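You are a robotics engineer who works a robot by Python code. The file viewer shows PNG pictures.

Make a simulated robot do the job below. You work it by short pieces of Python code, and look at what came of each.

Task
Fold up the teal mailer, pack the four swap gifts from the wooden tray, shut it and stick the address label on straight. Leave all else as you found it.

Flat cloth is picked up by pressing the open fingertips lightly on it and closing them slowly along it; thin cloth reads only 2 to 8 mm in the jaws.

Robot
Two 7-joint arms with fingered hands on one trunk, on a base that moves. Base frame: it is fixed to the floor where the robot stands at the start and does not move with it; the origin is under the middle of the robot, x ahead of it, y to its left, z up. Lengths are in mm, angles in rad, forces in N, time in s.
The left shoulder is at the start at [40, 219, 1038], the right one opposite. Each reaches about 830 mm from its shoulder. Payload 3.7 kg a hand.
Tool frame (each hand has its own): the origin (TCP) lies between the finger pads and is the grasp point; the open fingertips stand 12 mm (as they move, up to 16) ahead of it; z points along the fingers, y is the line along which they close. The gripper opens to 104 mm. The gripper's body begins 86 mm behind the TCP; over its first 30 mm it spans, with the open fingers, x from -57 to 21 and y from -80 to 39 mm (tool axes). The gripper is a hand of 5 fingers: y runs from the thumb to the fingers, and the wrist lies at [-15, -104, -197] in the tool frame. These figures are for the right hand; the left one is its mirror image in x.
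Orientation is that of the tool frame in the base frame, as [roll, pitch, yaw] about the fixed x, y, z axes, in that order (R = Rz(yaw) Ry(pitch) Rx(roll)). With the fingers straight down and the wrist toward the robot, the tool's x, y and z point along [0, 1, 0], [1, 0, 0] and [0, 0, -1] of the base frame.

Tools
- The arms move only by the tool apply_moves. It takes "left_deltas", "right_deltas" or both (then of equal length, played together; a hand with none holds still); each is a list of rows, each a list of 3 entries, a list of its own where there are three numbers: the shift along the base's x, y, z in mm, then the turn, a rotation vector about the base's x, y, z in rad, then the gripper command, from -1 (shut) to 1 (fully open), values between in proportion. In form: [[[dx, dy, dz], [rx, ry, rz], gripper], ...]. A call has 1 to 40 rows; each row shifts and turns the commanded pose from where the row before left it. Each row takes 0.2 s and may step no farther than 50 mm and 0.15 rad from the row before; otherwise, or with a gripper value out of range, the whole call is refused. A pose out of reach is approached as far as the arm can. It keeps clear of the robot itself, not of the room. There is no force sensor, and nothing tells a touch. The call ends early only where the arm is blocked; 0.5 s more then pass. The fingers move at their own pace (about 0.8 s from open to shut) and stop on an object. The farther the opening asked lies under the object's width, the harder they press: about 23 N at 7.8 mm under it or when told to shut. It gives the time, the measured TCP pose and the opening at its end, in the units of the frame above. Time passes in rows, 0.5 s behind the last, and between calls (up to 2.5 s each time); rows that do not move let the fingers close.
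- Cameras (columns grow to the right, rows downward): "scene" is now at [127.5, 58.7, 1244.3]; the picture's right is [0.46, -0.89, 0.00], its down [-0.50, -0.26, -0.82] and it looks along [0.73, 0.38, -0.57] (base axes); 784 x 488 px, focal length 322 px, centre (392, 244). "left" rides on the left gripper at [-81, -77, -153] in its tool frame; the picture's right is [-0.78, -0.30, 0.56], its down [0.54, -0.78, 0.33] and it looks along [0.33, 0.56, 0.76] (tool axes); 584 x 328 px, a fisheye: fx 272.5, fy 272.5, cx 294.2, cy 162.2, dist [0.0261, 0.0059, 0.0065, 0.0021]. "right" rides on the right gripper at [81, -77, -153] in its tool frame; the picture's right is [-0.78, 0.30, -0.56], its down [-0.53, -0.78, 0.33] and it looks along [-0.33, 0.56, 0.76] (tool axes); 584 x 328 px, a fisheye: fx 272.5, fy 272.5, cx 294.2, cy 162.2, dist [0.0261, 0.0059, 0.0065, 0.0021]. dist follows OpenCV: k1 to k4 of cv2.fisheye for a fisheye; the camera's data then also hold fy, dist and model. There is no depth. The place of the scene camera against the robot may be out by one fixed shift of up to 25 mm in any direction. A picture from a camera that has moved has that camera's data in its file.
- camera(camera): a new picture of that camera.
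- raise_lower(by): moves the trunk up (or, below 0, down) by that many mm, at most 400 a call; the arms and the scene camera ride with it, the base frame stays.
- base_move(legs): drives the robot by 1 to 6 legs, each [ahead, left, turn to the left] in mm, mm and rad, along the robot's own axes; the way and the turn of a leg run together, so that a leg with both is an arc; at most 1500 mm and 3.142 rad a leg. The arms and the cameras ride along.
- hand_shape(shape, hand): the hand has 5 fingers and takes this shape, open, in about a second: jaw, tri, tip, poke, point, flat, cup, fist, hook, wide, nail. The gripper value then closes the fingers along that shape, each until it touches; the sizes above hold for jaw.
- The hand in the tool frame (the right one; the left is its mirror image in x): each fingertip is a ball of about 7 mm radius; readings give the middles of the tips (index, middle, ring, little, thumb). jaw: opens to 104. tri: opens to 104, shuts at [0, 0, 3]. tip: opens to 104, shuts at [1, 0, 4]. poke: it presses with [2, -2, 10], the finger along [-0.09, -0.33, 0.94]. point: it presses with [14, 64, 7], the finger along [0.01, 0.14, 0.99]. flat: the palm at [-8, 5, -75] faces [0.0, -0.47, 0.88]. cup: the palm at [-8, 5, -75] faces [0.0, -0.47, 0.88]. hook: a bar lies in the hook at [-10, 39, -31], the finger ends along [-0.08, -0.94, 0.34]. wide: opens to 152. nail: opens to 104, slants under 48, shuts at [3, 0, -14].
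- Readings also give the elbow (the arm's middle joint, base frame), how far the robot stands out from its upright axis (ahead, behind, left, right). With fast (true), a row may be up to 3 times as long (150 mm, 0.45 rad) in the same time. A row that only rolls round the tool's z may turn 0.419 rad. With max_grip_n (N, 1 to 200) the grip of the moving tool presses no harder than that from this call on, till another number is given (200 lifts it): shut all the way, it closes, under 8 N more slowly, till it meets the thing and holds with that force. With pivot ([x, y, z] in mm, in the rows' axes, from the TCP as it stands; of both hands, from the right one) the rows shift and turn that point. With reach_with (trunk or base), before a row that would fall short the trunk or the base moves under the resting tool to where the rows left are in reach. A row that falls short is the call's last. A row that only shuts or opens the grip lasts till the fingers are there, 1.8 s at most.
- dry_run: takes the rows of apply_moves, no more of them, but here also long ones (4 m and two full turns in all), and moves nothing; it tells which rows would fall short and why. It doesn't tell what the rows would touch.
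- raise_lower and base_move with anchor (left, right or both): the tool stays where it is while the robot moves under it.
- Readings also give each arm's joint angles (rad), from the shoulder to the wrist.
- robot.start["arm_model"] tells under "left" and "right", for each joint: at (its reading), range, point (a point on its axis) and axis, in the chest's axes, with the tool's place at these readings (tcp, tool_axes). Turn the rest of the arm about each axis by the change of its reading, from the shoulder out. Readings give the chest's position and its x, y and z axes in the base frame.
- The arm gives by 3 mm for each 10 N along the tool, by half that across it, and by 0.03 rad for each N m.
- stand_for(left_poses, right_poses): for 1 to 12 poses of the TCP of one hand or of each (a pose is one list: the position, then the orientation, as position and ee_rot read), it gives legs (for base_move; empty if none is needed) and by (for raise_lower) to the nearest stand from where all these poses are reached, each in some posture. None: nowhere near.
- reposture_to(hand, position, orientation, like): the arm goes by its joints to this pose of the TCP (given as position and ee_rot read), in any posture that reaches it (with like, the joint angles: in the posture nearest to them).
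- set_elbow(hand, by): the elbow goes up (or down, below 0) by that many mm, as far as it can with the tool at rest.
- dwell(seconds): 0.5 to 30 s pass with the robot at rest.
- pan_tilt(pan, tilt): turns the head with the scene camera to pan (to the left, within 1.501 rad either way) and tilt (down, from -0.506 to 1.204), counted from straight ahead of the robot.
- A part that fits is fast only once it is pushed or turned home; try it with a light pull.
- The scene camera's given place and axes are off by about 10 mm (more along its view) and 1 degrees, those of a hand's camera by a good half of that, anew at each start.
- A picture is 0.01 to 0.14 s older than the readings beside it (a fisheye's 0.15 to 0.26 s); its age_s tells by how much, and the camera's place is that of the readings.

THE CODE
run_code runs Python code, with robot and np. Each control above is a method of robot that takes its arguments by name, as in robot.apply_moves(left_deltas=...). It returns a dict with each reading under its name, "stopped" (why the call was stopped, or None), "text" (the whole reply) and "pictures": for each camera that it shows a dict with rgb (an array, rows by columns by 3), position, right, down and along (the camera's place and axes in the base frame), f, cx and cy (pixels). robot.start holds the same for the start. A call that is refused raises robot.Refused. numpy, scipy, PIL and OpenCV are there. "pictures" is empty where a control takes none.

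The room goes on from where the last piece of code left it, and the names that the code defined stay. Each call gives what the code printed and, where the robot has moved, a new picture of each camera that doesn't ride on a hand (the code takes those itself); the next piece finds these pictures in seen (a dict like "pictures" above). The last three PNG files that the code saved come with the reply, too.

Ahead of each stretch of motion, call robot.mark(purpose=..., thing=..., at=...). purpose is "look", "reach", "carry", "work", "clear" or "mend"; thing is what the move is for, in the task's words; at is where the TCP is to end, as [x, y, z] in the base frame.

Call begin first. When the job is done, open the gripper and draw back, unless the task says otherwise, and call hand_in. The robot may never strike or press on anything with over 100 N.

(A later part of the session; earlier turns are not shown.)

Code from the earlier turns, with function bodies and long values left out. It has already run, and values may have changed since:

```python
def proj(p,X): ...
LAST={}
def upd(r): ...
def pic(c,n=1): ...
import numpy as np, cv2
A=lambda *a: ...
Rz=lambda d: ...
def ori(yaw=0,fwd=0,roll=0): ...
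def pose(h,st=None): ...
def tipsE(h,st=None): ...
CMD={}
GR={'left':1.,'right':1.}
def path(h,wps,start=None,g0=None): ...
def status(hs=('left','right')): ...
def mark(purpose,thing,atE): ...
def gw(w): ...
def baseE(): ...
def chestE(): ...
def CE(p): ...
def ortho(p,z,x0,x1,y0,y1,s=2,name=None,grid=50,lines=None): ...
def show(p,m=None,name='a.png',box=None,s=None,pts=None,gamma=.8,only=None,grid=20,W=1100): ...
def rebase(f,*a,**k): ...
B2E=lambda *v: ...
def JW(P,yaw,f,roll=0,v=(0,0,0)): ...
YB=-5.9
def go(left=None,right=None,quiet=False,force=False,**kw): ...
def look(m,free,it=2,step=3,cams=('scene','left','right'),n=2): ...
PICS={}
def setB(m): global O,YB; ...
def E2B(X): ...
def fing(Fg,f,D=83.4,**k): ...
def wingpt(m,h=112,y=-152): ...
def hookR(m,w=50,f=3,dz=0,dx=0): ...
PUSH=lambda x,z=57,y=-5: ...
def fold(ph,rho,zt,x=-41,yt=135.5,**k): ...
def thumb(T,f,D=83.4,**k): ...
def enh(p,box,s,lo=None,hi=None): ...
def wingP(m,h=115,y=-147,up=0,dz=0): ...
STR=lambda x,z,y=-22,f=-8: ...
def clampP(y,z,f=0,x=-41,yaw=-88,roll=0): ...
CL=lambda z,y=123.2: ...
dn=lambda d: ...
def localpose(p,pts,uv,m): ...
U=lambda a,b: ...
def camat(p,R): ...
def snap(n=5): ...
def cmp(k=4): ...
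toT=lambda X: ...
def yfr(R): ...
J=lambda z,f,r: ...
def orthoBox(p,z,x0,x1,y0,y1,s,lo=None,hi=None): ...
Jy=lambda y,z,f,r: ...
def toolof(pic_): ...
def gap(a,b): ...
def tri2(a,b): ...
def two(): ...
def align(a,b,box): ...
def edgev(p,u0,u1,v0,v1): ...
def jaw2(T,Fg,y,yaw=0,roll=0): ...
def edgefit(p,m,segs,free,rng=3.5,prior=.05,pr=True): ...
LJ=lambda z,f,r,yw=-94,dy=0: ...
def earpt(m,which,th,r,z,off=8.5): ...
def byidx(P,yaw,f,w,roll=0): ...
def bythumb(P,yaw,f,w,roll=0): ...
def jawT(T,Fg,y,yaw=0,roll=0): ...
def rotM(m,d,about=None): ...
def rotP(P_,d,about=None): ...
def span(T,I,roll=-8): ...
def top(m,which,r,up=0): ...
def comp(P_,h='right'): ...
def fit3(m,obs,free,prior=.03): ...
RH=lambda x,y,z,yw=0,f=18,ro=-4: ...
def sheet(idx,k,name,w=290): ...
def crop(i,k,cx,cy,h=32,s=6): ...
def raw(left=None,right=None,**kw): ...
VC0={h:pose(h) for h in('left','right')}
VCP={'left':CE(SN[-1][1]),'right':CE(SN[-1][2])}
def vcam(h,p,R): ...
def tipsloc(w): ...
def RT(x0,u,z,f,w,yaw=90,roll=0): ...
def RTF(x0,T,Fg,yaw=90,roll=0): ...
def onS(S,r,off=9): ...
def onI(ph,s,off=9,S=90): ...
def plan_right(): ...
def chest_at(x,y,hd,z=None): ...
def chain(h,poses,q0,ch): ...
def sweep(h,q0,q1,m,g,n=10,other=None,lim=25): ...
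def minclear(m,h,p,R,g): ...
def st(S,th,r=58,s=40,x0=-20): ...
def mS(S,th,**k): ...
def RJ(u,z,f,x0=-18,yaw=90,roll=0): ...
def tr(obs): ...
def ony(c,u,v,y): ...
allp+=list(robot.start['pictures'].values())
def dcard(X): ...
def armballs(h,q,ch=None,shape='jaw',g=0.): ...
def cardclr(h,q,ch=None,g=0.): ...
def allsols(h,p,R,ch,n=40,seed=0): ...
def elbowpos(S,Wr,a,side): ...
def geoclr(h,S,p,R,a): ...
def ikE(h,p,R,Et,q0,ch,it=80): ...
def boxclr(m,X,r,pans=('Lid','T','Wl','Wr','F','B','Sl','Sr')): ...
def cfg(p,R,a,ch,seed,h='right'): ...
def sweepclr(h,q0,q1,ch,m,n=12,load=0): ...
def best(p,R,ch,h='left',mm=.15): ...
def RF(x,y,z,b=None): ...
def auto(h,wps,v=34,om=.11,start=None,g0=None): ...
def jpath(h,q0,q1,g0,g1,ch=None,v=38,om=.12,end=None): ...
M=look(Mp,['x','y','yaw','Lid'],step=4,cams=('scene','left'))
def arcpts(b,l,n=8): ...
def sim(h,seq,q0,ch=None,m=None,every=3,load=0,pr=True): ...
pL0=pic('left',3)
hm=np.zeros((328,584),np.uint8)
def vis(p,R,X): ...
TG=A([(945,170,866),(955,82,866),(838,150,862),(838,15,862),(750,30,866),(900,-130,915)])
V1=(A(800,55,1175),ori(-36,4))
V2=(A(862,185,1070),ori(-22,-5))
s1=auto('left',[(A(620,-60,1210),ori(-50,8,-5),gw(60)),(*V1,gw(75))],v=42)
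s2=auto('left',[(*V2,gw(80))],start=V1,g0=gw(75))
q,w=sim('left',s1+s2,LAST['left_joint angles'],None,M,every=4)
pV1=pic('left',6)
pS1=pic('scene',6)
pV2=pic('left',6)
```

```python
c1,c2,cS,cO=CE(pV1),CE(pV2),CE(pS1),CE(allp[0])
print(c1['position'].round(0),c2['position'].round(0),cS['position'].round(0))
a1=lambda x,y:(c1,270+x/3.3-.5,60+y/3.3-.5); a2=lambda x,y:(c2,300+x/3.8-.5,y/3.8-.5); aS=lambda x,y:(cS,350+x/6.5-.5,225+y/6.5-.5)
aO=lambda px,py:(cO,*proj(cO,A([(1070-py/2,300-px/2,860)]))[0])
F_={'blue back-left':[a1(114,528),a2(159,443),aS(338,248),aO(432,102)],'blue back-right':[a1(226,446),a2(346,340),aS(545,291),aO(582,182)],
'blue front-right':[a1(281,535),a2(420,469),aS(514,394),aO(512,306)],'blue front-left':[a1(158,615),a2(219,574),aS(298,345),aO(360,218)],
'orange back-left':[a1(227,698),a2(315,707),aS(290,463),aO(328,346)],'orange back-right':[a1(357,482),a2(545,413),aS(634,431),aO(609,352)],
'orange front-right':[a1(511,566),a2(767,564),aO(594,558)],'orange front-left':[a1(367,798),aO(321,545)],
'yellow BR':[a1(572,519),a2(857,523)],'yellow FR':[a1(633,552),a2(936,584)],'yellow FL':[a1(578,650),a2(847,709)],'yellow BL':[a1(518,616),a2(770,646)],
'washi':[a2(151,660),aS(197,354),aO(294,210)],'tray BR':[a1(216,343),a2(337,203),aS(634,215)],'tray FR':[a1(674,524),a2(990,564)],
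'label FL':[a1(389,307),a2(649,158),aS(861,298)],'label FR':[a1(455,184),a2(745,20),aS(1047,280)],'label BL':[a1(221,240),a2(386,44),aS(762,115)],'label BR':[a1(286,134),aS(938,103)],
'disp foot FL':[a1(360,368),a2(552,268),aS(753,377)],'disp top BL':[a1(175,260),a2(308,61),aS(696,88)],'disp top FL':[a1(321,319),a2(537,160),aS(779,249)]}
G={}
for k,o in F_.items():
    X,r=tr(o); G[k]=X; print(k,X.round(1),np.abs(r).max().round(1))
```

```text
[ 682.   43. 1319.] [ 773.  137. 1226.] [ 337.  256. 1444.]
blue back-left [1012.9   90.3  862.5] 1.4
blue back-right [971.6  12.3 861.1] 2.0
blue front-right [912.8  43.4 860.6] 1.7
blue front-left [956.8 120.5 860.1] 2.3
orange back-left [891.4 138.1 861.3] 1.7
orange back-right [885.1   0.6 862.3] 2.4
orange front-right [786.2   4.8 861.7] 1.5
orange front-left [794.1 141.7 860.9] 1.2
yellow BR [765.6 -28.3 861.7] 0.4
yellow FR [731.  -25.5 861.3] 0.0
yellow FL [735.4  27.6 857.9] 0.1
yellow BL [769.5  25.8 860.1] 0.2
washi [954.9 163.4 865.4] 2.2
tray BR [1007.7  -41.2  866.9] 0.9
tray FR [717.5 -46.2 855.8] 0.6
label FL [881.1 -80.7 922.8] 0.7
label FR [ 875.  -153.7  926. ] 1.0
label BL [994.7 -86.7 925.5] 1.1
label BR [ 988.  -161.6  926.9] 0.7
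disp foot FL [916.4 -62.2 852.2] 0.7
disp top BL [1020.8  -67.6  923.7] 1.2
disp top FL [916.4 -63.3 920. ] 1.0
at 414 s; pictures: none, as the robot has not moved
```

```python
def rect(ks):
    P=A([G[k] for k in ks]); c=P.mean(0); ex_=(P[0]+P[1]-P[2]-P[3])/2; ey_=(P[0]+P[3]-P[1]-P[2])/2
    return c,np.linalg.norm(ex_[:2]),np.linalg.norm(ey_[:2]),(np.degrees(np.arctan2(ey_[1],ey_[0]))-90)*.6+.4*np.degrees(np.arctan2(ex_[1],ex_[0]))
OR=rect(['orange back-left','orange back-right','orange front-right','orange front-left']); BL=rect(['blue back-left','blue back-right','blue front-right','blue front-left']); YE=rect(['yellow BL','yellow BR','yellow FR','yellow FL'])
print(OR,BL,YE,sep='\n')
setB(M); gW=lambda w: w/76-1
Pg=(A(OR[0][0],OR[0][1]-5,864),ori(OR[3],0.5))
sD=auto('left',[(Pg[0]+A(18,20,120),ori(-8,-4),gW(118)),(Pg[0]+A(0,0,45),Pg[1],gW(116)),(*Pg,gW(114),3)])
qg,w=sim('left',sD,LAST['left_joint angles'],None,M)
def carry(Pg,Pp,g,zc=1010):
    pin=B2E(-50,E2B(Pp[0])[1]*.8,140)
    return auto('left',[(Pg[0]+A(0,0,35),Pg[1],g,3),(A(max(Pg[0][0],860),max(Pg[0][1],120)+40,zc-25),Rz(0)@ori(-12,0),g),(A(810,420,zc+15),ori(-5,0),g),(A(640,545,zc+20),ori(8,0),g),(B2E(-105,-110,170),ori(YB+8,0),g),(pin,Pp[1],g)],start=Pg,g0=g,v=40)
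Pp=JW((-4,30,10),0,0.5)
sC=carry(Pg,Pp,-1.); qb,w=sim('left',sC,qg,None,M,load=0)
sP=auto('left',[(*JW((-11,30,90),0,0.5),-1),(*JW((-5,30,55),0,0.5),-1),(*Pp,-1,3)],start=sC[-1][:2],g0=-1); qp,w=sim('left',sP,qb,None,M)
```

```text
(array([839.2,  71.3, 861.6]), np.float64(98.13520095558086), np.float64(137.36278734455647), np.float64(-2.7012566764953334))
(array([963.5,  66.6, 861.1]), np.float64(65.12049005472844), np.float64(88.54100454952216), np.float64(-28.505438891189325))
(array([750.4,  -0.1, 860.2]), np.float64(34.4557998934962), np.float64(53.7648160735424), np.float64(-4.170554229479836))
2 [ 859.  101. 1007.] elb [ 711.  415. 1264.] q [2.01, 1.28, -2.17, 1.7, 1.1, -1.22, 1.37] m 0.40 j3 card 88@6 box 251 
5 [843.  69. 932.] elb [ 718.  357. 1255.] q [1.81, 1.11, -2.22, 1.66, 0.96, -1.16, 1.77] m 0.34 j3 card 40@97 box 287 
8 [839.  66. 876.] elb [ 718.  330. 1235.] q [1.67, 1.03, -2.25, 1.6, 0.86, -1.1, 1.94] m 0.32 j3 card 24@15 box 297 
9 [839.  66. 864.] elb [ 718.  325. 1230.] q [1.64, 1.01, -2.25, 1.58, 0.85, -1.08, 1.96] m 0.32 j3 card 22@14 box 298 
worst card 22 box 195
2 [839.  66. 899.] elb [ 718.  339. 1244.] q [1.73, 1.05, -2.24, 1.64, 0.89, -1.14, 1.9] m 0.32 j3 card 27@15 box 295 
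5 [857. 130. 969.] elb [ 706.  439. 1249.] q [1.98, 1.37, -2.24, 1.81, 0.9, -1.18, 1.53] m 0.32 j3 card 64@97 box 223 
8 [ 855.  229. 1002.] elb [ 657.  539. 1194.] q [2.14, 1.77, -2.15, 1.99, 0.87, -1.33, 1.19] m 0.42 j3 card 51@13 box 116 
11 [ 832.  353. 1020.] elb [ 565.  609. 1135.] q [2.13, 2.19, -1.88, 2.13, 0.89, -1.44, 0.85] m 0.37 j2 card 64@15 box 60 
14 [ 793.  444. 1026.] elb [ 480.  639. 1115.] q [2.06, 2.48, -1.67, 2.21, 0.97, -1.46, 0.66] m 0.09 j2 card 64@98 box 96 
15 [ 767.  466. 1028.] elb [ 445.  668. 1226.] q [1.58, 2.55, -1.59, 2.28, 1.08, -1.11, 0.86] m 0.02 j2 card 53@98 box 123 ERR 0.05
16 [ 736.  485. 1029.] elb [ 508.  556. 1448.] q [0.51, 2.55, -1.61, 2.37, 0.4, -0.27, 2.05] m 0.02 j2 card 20@98 box 144 ERR 0.31
17 [ 703.  504. 1029.] elb [ 528.  521. 1467.] q [0.32, 2.55, -1.75, 2.45, -0.52, -0.29, 2.98] m 0.02 j2 card 31@98 box 120 ERR 0.45
18 [ 669.  523. 1030.] elb [ 519.  536. 1460.] q [0.38, 2.55, -1.89, 2.49, -0.66, -0.3, 2.98] m 0.02 j2 card 57@98 box 115 ERR 0.58
19 [ 640.  545. 1030.] elb [ 509.  552. 1452.] q [0.45, 2.55, -2.05, 2.49, -0.83, -0.28, 2.98] m 0.02 j2 card 82@98 box 112 ERR 0.68
20 [ 610.  569. 1030.] elb [ 495.  574. 1437.] q [0.56, 2.55, -2.2, 2.49, -1.07, -0.18, 2.98] m 0.02 j2 card 96@83 box 136 ERR 0.94
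21 [ 577.  594. 1028.] elb [ 524.  517. 1471.] q [0.27, 2.55, -2.44, 2.47, -1.4, -0.73, 2.98] m 0.02 j2 card 174@83 box 77 ERR 0.67
22 [ 546.  620. 1027.] elb [ 520.  521. 1471.] q [0.28, 2.55, -2.55, 2.42, -1.44, -0.84, 2.98] m 0.02 j2 card 202@83 box 70 ERR 0.65
23 [ 524.  648. 1025.] elb [ 511.  536. 1464.] q [0.35, 2.55, -2.55, 2.38, -1.45, -0.88, 2.98] m 0.02 j2 card 199@83 box 67 ERR 0.75
24 [ 515.  677. 1022.] elb [ 504.  549. 1457.] q [0.42, 2.55, -2.55, 2.32, -1.45, -0.87, 2.98] m 0.02 j2 card 204@98 box 53 ERR 0.87
25 [ 515.  710. 1018.] elb [ 498.  559. 1450.] q [0.47, 2.55, -2.55, 2.21, -1.5, -0.88, 2.98] m 0.02 j2 card 217@0 box 27 ERR 0.95
26 [ 518.  744. 1011.] elb [ 492.  570. 1442.] q [0.53, 2.55, -2.55, 2.09, -1.55, -0.87, 2.98] m 0.02 j2 card 217@0 box 1 ERR 1.04
27 [ 525.  781. 1002.] elb [ 485.  582. 1432.] q [0.6, 2.55, -2.55, 1.94, -1.59, -0.85, 2.98] m 0.02 j2 card 217@0 box -17 ERR 1.11
28 [538. 820. 992.] elb [ 478.  593. 1422.] q [0.66, 2.55, -2.55, 1.78, -1.64, -0.82, 2.98] m 0.02 j2 card 217@0 box -20 ERR 1.19
worst card 20 box -20
0 [561. 830. 965.] elb [ 470.  607. 1406.] q [0.75, 2.55, -2.55, 1.69, -1.65, -0.71, 2.98] m 0.02 j2 card 217@0 box -20 ERR 1.12
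1 [574. 835. 942.] elb [ 466.  619. 1390.] q [0.83, 2.54, -2.55, 1.63, -1.65, -0.64, 2.98] m 0.02 j3 card 217@0 box -22 ERR 1.08
2 [578. 836. 923.] elb [ 459.  628. 1376.] q [0.9, 2.54, -2.55, 1.6, -1.65, -0.59, 2.98] m 0.02 j3 card 217@0 box -21 ERR 1.05
3 [580. 837. 907.] elb [ 454.  636. 1363.] q [0.96, 2.55, -2.55, 1.58, -1.65, -0.55, 2.98] m 0.02 j2 card 217@0 box -20 ERR 1.03
4 [581. 837. 891.] elb [ 450.  643. 1349.] q [1.02, 2.55, -2.55, 1.56, -1.65, -0.52, 2.98] m 0.02 j2 card 217@0 box -20 ERR 1.01
5 [581. 837. 876.] elb [ 447.  649. 1335.] q [1.08, 2.55, -2.55, 1.54, -1.65, -0.49, 2.98] m 0.02 j2 card 217@0 box -19 ERR 1.01
6 [581. 837. 862.] elb [ 444.  653. 1323.] q [1.13, 2.55, -2.55, 1.52, -1.65, -0.47, 2.98] m 0.02 j2 card 217@0 box -20 ERR 1.00
worst card 217 box -22
at 414 s; pictures: none, as the robot has not moved
```

```python
mark('reach','swap gift (painty papers)',Pg[0])
upd(robot.hand_shape(shape='wide',hand='left')); GR['left']=1.; print(LAST['left_fingertips'],LAST['left_gripper_width'])
Ph=(Pg[0]+A(0,0,42),Pg[1])
sD=auto('left',[(Pg[0]+A(18,20,120),ori(-8,-4),gW(122)),(*Ph,gW(116))]); q,w=sim('left',sD,LAST['left_joint angles'],None,M,pr=False); print(w); assert w[0]>20
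pR,RR=CMD['right']; sR=auto('right',[(RF(400,-340,1235),RR,GR['right'],len(sD))])
go(left=sD,right=sR); print('card clr',round(cardclr('left',LAST['left_joint angles'])),LAST['left_fingertips'],tipsE('left').round(1))
pH=pic('left',5); pS2=pic('scene',4)
T_=tipsE('left'); show(pH,None,'a.png',box=(200,40,584,328),gamma=1,pts=np.vstack([T_]+[G[k] for k in G if k.startswith(('orange','blue','yellow'))]))
ortho(pH,863,740,960,-60,180,4,'b.png',lines=[[G[k] for k in('orange back-left','orange back-right','orange front-right','orange front-left','orange back-left')]])
show(pS2,None,'c.png',box=(240,160,520,340))
```

```text
[[-6.2, 81.5, -14.4], [11.1, 81.8, -11.8], [28.1, 81.6, -15.2], [45.0, 73.8, -33.4], [0.1, -83.3, -14.9]] 151.2
[np.float64(27.683769205843987), np.float64(194.81270610404806)]
left at [841.   66.6 907.4] err [1.8 0.4 1.4] rot err [ 0.  -0.3  0. ] w 119.1 elbow [ 719.  348. 1238.] q [1.7, 1.08, -2.17, 1.65, 0.88, -1.18, 1.87]
right at [  99.6 -234.4 1236. ] err [0.7 2.7 1. ] rot err [-0.   0.1 -0.2] w 44.9 elbow [-282.   64. 1293.] q [1.02, 1.98, -1.2, 2.11, 0.77, 0.68, 0.9]
card clr 27 [[-6.6, 62.3, 0.1], [11.1, 64.3, 0.8], [26.8, 67.0, -3.3], [43.6, 62.8, -22.8], [0.1, -62.8, -1.0]] [[902.9  57.1 908.1]
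 [905.7  74.7 907.5]
 [909.1  90.3 911.6]
 [905.4 107.3 931.1]
 [778.3  69.7 907.5]]
a.png box (200, 40, 584, 328) s 2.9
c.png box (240, 160, 520, 340) s 3.9
at 417 s; pictures: scene, a.png, b.png, c.png
```

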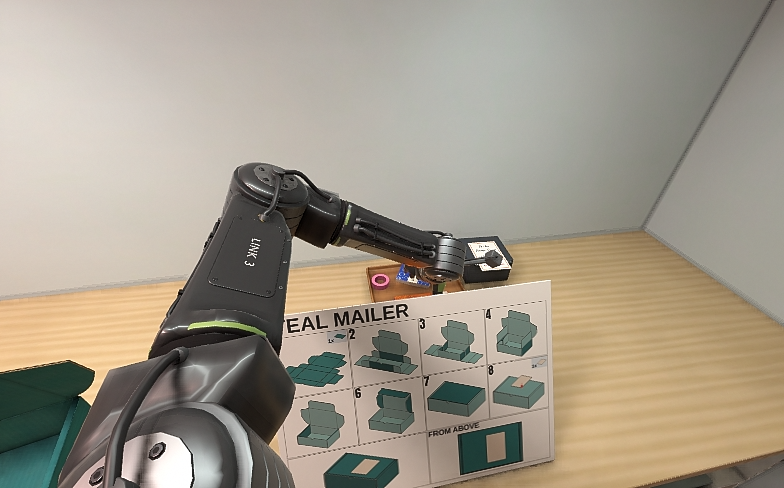

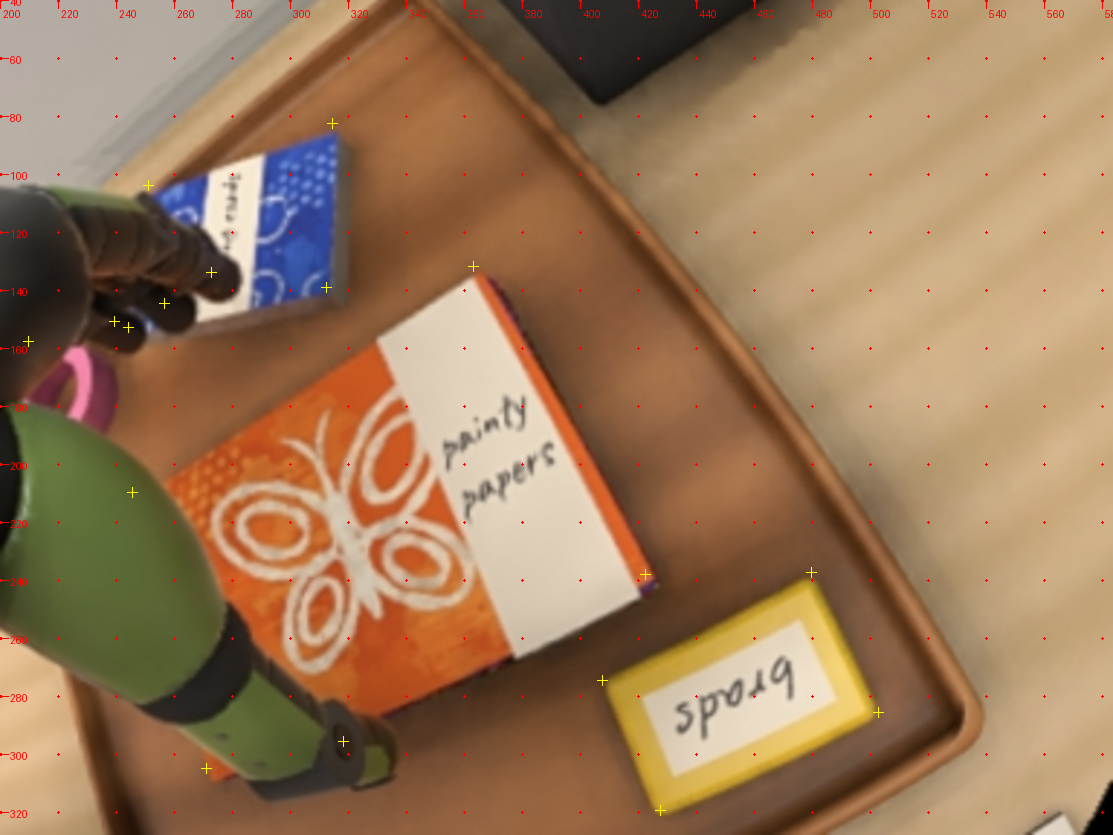

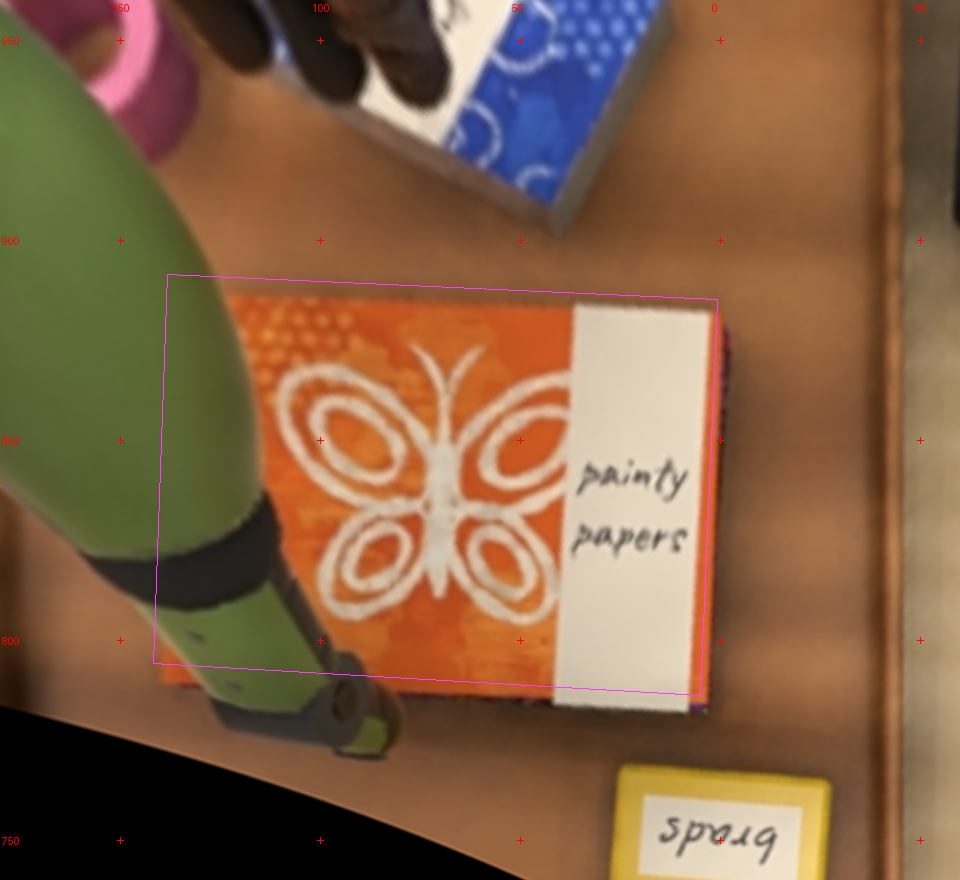

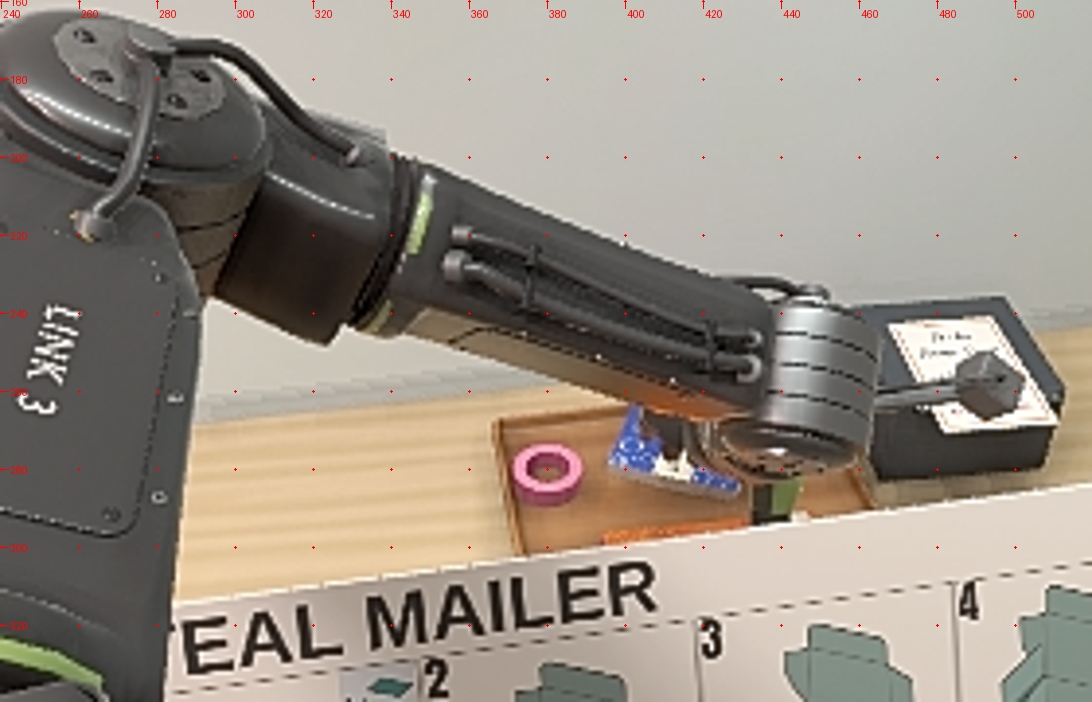

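```python
Pg=(A(837,66.5,860.5),ori(OR[3],0.3))
sD=path('left',[(Pg[0]+A(0,0,14),Pg[1],gW(113),2),(*Pg,gW(111),3)])
go(left=sD); print('card clr',round(cardclr('left',LAST['left_joint angles'])),tipsE('left').round(1))
pH=pic('left',5); show(pH,None,'a.png',box=(200,60,520,328),gamma=1,pts=tipsE('left'))
```

```text
left at [838.6  65.8 863.5] err [ 1.6 -0.7  3. ] rot err [ 0.  -0.5  0.1] w 114.6 elbow [ 716.  335. 1214.] q [1.55, 1.04, -2.12, 1.58, 0.8, -1.13, 1.93]
card clr 19 [[899.5  56.4 863.2]
 [901.8  73.8 863.3]
 [903.1  90.4 865.5]
 [901.3 106.  886.5]
 [777.9  68.1 862.2]]
a.png box (200, 60, 520, 328) s 3.3
at 418 s; pictures: scene, a.png
```

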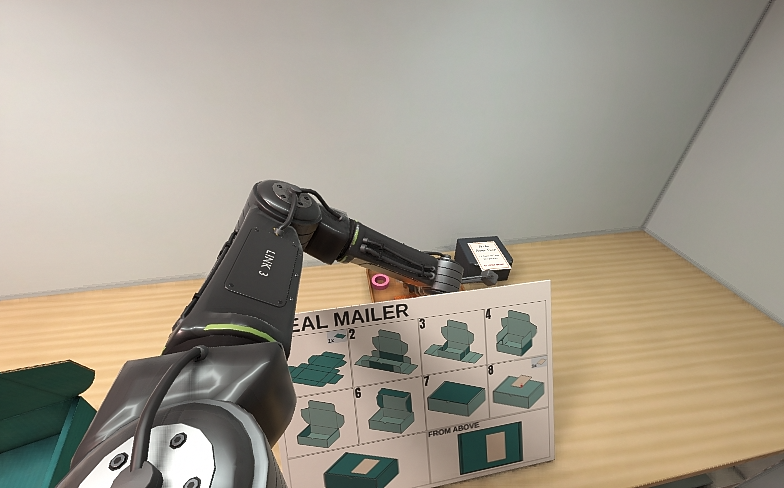

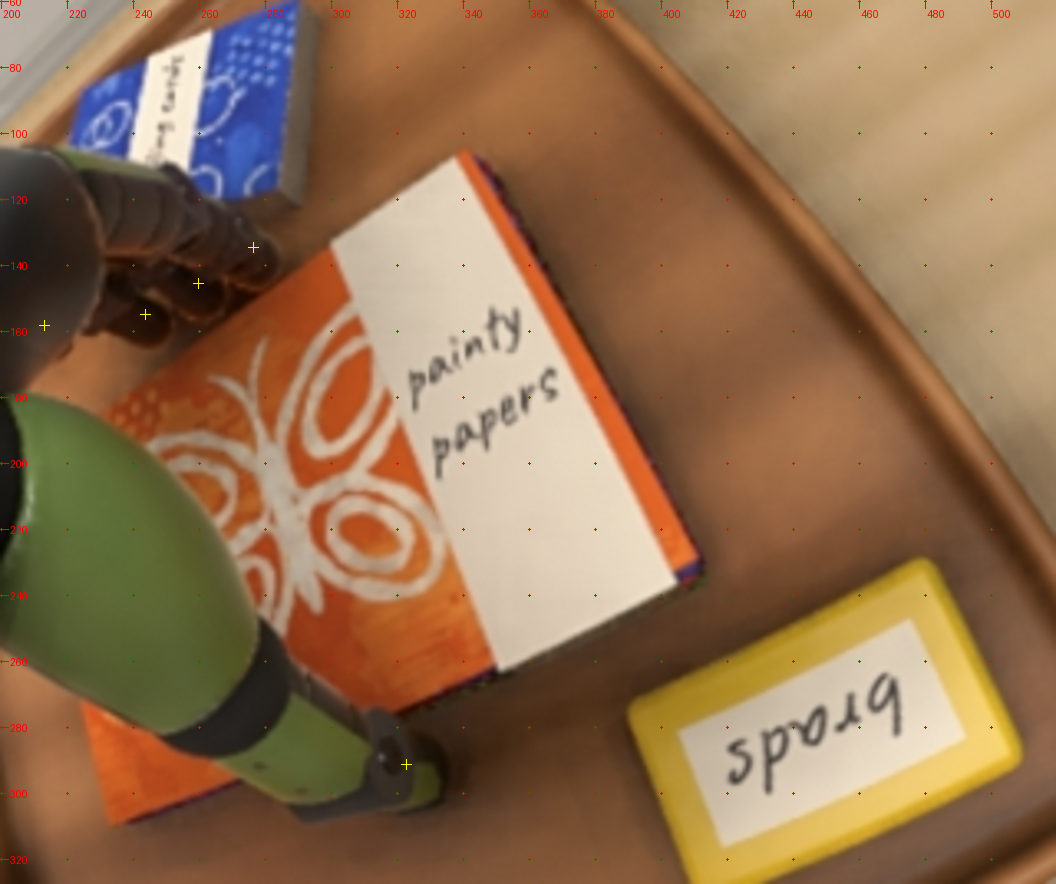

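```python
go(left=[(*Pg,-1.)],max_grip_n=12); print(tipsE('left').round(1))
mark('carry','swap gift (painty papers)',Pg[0]+A(0,0,40))
go(left=path('left',[(Pg[0]+A(1,0,10),Pg[1],-1.,2),(Pg[0]+A(4,0,36),Pg[1],-1.,2)])); print(tipsE('left').round(1))
pH=pic('left',4); show(pH,None,'a.png',box=(200,60,520,328),gamma=1,pts=tipsE('left'))
```

```text
left at [837.6  66.1 865.6] err [ 0.6 -0.4  5.1] rot err [-0.  -0.3 -0. ] w 101.3 elbow [ 719.  337. 1219.] q [1.56, 1.04, -2.11, 1.58, 0.81, -1.13, 1.92]
[[894.   57.3 863. ]
 [895.8  74.  862.9]
 [895.4  89.9 866.8]
 [892.3 105.6 883.3]
 [782.8  69.6 861.7]]
left at [841.2  67.4 897.6] err [0.2 0.9 1.1] rot err [ 0.  -0.3 -0.1] w 98.0 elbow [ 720.  351. 1227.] q [1.62, 1.09, -2.08, 1.63, 0.84, -1.19, 1.85]
[[897.6  58.5 894.9]
 [899.1  75.5 893.6]
 [899.   91.2 898.8]
 [891.5 107.7 913.4]
 [786.4  71.  893.8]]
a.png box (200, 60, 520, 328) s 3.3
at 420 s; pictures: scene, a.png
```

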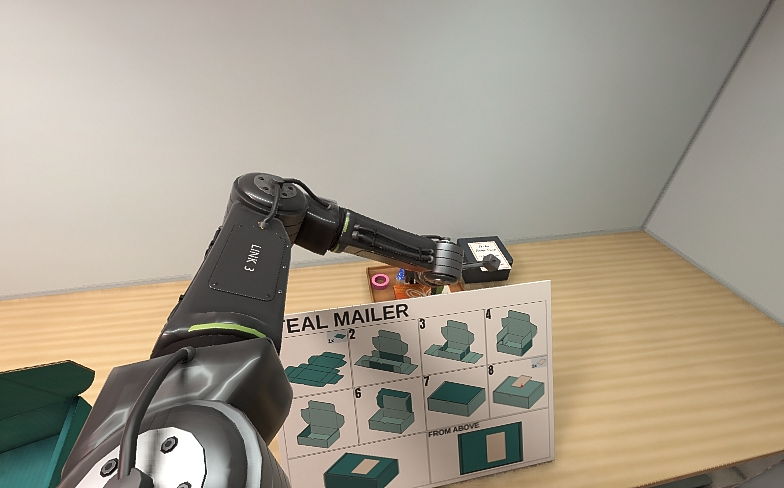

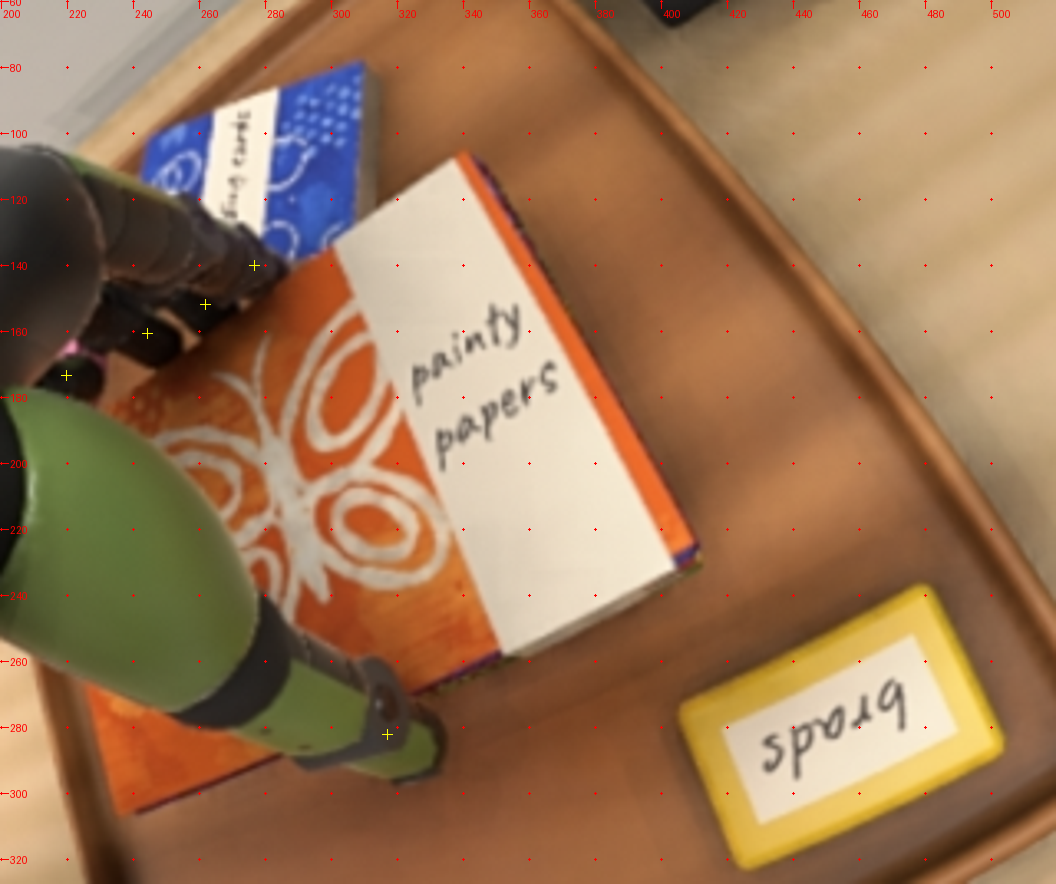

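```python
DT=74.
def aboutbase(p,d,b=None):
    b=baseE() if b is None else b; o=A(b[0],b[1],0); return o+Rz(d)@(p-o)
def turnclr(d,load=0):
    b=baseE(); qL,qRn=LAST['left_joint angles'],LAST['right_joint angles']; w=[]
    for t in np.linspace(0,1,16):
        ch=chest_at(b[0],b[1],b[2]+d*t,chestE()[0][2]); XL,rL=armballs('left',qL,ch); XR,rR=armballs('right',qRn,ch)
        w.append(((dcard(XL)-rL).min(),boxclr(M,XL,rL),(dcard(XR)-rR).min(),1045-(XL[:,0]+rL).max()))
    return np.min(w,0).round(0)
setB(M); W1=(aboutbase(B2E(-82,35,336),-DT),ori(YB-DT,0)); print(W1[0])
sU=auto('left',[(A(852,85,1000),ori(-12,0),-1.),(A(835,105,1120),ori(-42,0),-1.),(*W1,-1.)],v=34,om=.1)
q,w=sim('left',sU,LAST['left_joint angles'],None,M,every=4); assert w[0]>20
mark('carry','swap gift (painty papers)',B2E(-4,30,10)); go(left=sU)
tc=turnclr(DT); print(tc); assert tc.min()>25
rebase(robot.base_move,legs=[[0,0,float(np.radians(DT))]]); print(baseE()); status(['left'])
M=look(M,['x','y','yaw','Lid'],step=3,cams=('scene','left')); setB(M)
show(PICS['scene'],M,'a.png'); show(PICS['left'],M,'b.png',box=(100,0,584,328)); print(E2B(pose('left')[0]).round(0),yfr(pose('left')[1]))
```

```text
[ 801.9  130.1 1188. ]
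3 [ 852.   85. 1000.] elb [ 713.  407. 1252.] q [1.85, 1.27, -2.02, 1.75, 0.97, -1.25, 1.46] m 0.55 j3 card 78@6 box 249 
7 [ 843.   98. 1083.] elb [ 702.  452. 1254.] q [2.03, 1.42, -1.92, 1.8, 1.16, -1.25, 0.93] m 0.64 j3 card 90@6 box 217 
11 [ 821.  116. 1155.] elb [ 694.  473. 1252.] q [2.17, 1.48, -1.81, 1.79, 1.42, -1.33, 0.46] m 0.68 j6 card 97@6 box 201 
13 [ 802.  130. 1188.] elb [ 691.  480. 1252.] q [2.24, 1.51, -1.75, 1.79, 1.55, -1.41, 0.27] m 0.59 j6 card 99@6 box 196 
worst card 36 box 196
left at [ 802.3  132.  1188.4] err [0.4 1.9 0.4] rot err [-0.1  0.  -0.2] w 97.8 elbow [ 692.  481. 1249.] q [2.16, 1.5, -1.66, 1.79, 1.55, -1.42, 0.27]
[ 98.  34.  87. 154.]
None [189.  280.4  12.9] 1226.9
[189.  280.4  12.9]
left at [ 511.4  818.6 1188.5] err [0. 0. 0.] rot err [0. 0. 0.] w 97.2 elbow [ 146.  815. 1249.] q [2.16, 1.5, -1.66, 1.79, 1.54, -1.42, 0.28]
{'x': 596.7, 'y': 805.8, 'yaw': 14.0, 'Lid': 25.3}
a.png box (354, 179, 560, 401) s 4.0
b.png box (100, 0, 584, 328) s 2.3
[-80.  33. 336.] [-1.7  0.1  0. ]
at 427 s; pictures: scene, a.png, b.png
```

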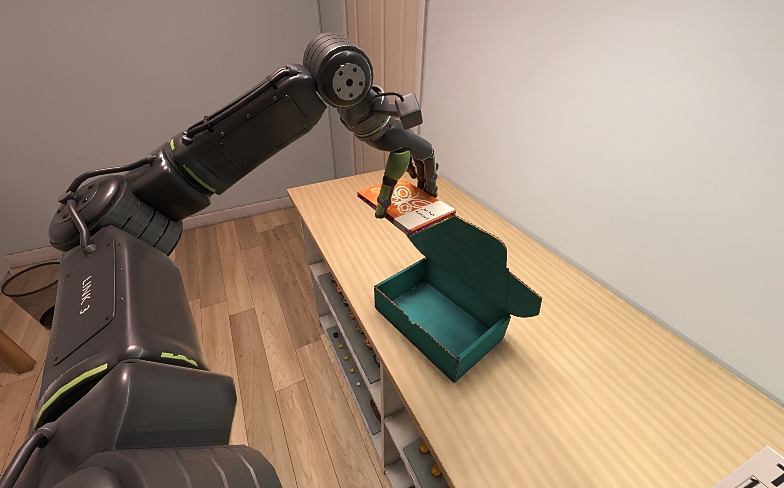

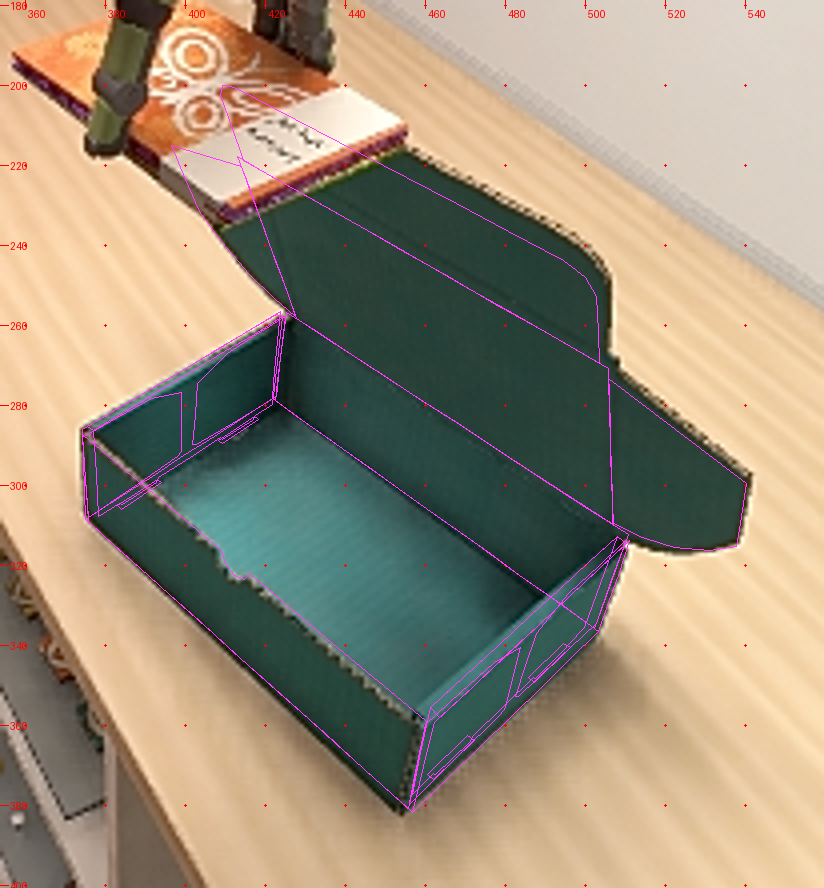

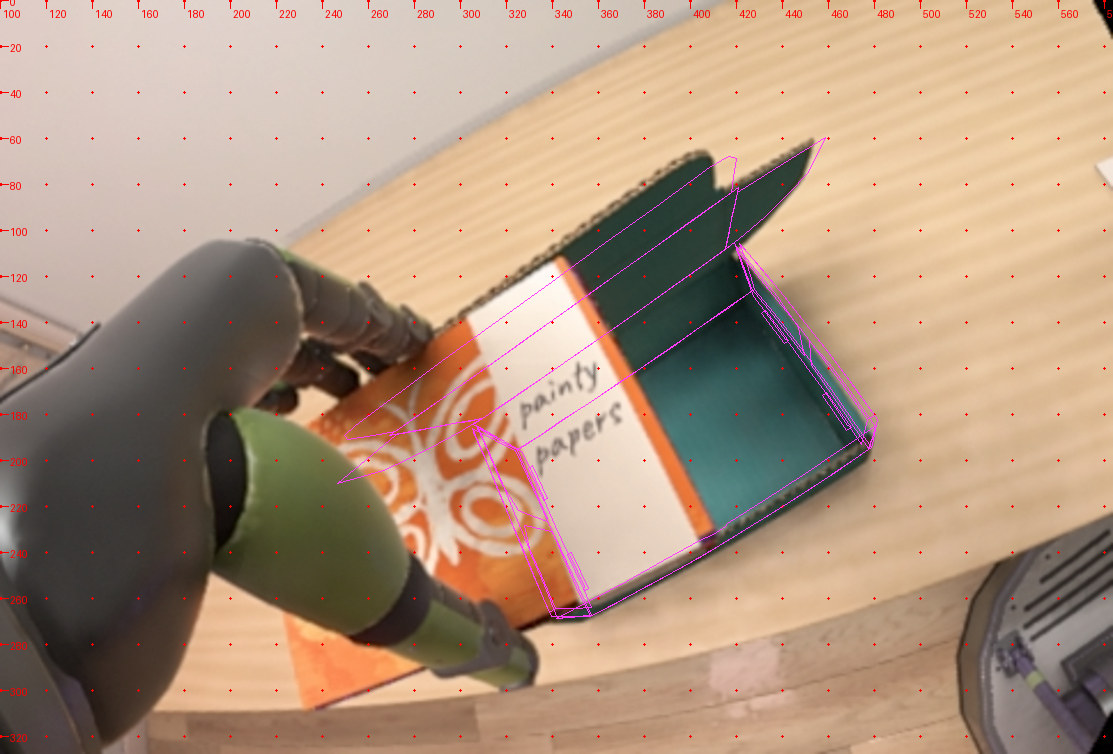

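```python
M.update(x=595.5,y=806.5,yaw=13.8,Lid=21); setB(M)
sP=auto('left',[(*JW((-76,30,230),0,0),-1.),(*JW((-48,28,150),0,0),-1.),(*JW((-18,26,104),0,0),-1.)],v=36)
for s in sP: 
    X=s[0]+A([(0,74,-20),(0,76,-35),(20,74,-35),(0,60,-70),(0,-68,-40),(0,-60,3),(69,49,3),(-69,49,3),(69,-49,3)])@s[1].T
    print(E2B(s[0]).round(0),round(boxclr(M,X,np.zeros(len(X)))),end='; ')
sim('left',sP,LAST['left_joint angles'],None,M,every=4)
go(left=sP)
ps=[pic('scene',3),pic('left',3)]
show(ps[0],M,'a.png',box=(350,180,560,400),only=['base','F','Sr','Sl','B','Lid']); show(ps[1],M,'b.png',box=(200,0,584,328),only=['base','F','Sr','Sl','B'])
```

```text
[-79.  31. 298.] 33; [-78.  30. 262.] 15; [-76.  30. 230.] 18; [-71.  29. 201.] 22; [-60.  29. 175.] 21; [-48.  28. 150.] 17; [-34.  27. 126.] 12; [-18.  26. 104.] 4; 3 [ 520.  818. 1053.] elb [ 123.  814. 1227.] q [1.95, 1.6, -1.87, 1.91, 1.36, -1.04, 0.38] m 0.60 j4 card 386@98 box 44 
7 [572. 827. 956.] elb [ 184.  819. 1233.] q [1.76, 1.39, -2.03, 1.71, 1.27, -0.7, 0.49] m 0.53 j3 card 354@98 box 26 
worst card 354 box 26
left at [574.3 827.3 955.4] err [ 2.5 -0.2 -0.6] rot err [-0.1 -0.2 -0.2] w 97.1 elbow [ 181.  819. 1230.] q [1.67, 1.4, -1.94, 1.7, 1.26, -0.7, 0.48]
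a.png box (350, 180, 560, 400) s 4.0
b.png box (200, 0, 584, 328) s 2.7
at 429 s; pictures: scene, a.png, b.png
```

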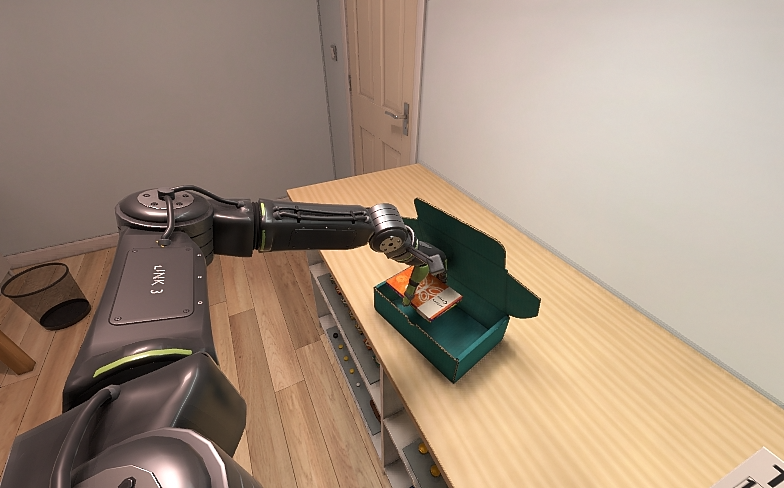

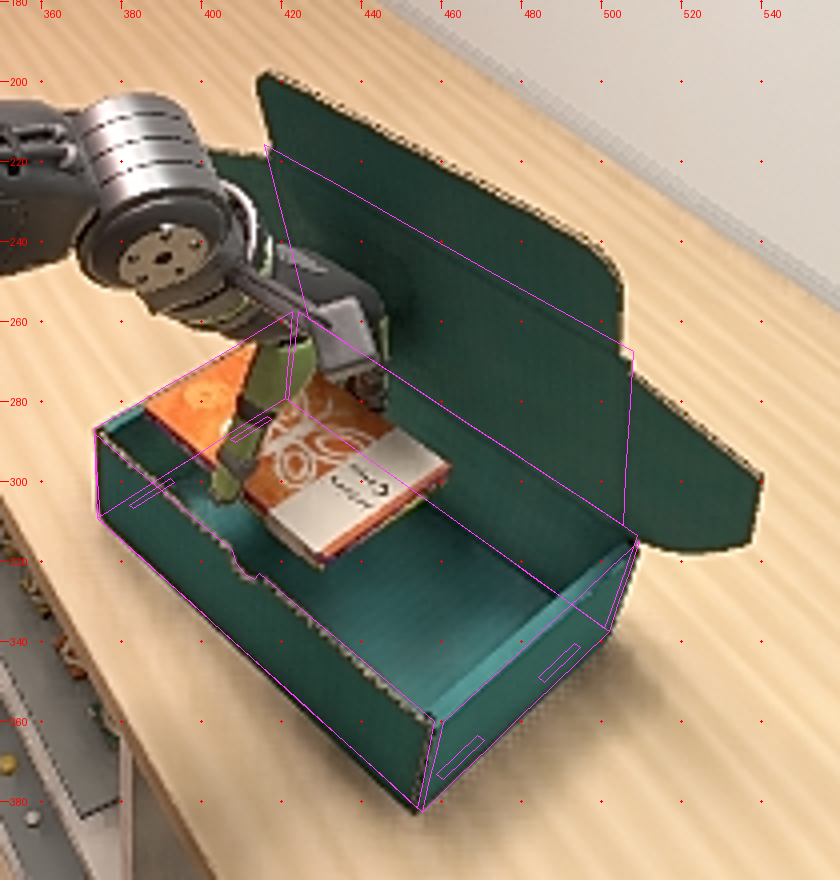

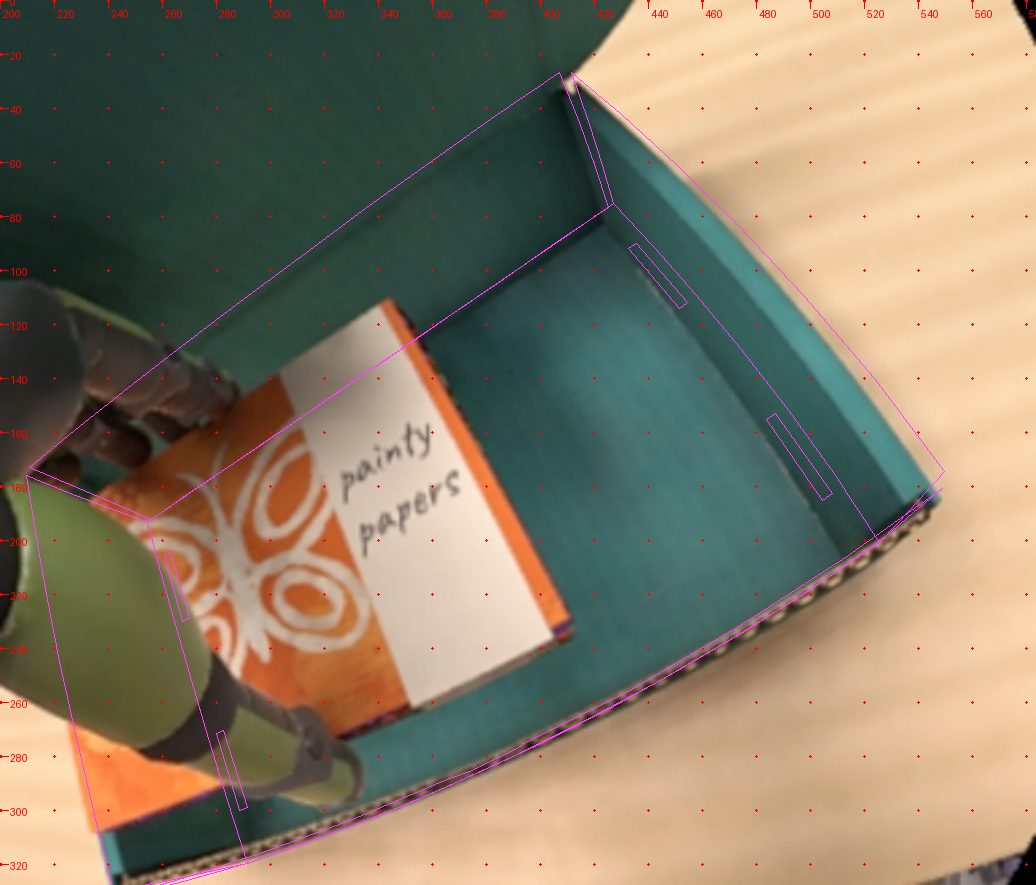

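```python
Pp=JW((-8,28,9.5),0,0.2)
go(left=path('left',[(*JW((-10,27,76),0,0),-1.,2),(*JW((-8,28,30),0,0.2),-1.,2),(*Pp,-1.,3)]))
mark('clear','swap gift (painty papers)',B2E(-80,33,336))
go(left=path('left',[(Pp[0]+A(0,0,1),Pp[1],gW(104),2),(*JW((-8,28,34),0,0),gW(106),2),(*JW((-12,28,88),0,0),gW(100),2),(*JW((-45,30,150),0,0),gW(96),2)]))
ps=[pic('scene',3),pic('left',3)]
show(ps[0],None,'a.png',box=(350,180,560,400)); show(ps[1],None,'b.png',box=(200,40,584,328))
```

```text
left at [581.9 833.8 865.5] err [0.9 2.  4. ] rot err [-0.  -0.6 -0.1] w 96.4 elbow [ 223.  819. 1213.] q [1.54, 1.27, -2.08, 1.55, 1.13, -0.42, 0.65]
left at [546.2 827.9 999.1] err [ 1.6  3.  -2.9] rot err [-0.  -0.1 -0.2] w 96.7 elbow [ 146.  819. 1231.] q [1.78, 1.52, -1.89, 1.81, 1.31, -0.85, 0.41]
a.png box (350, 180, 560, 400) s 4.0
b.png box (200, 40, 584, 328) s 2.9
at 435 s; pictures: scene, a.png, b.png
```

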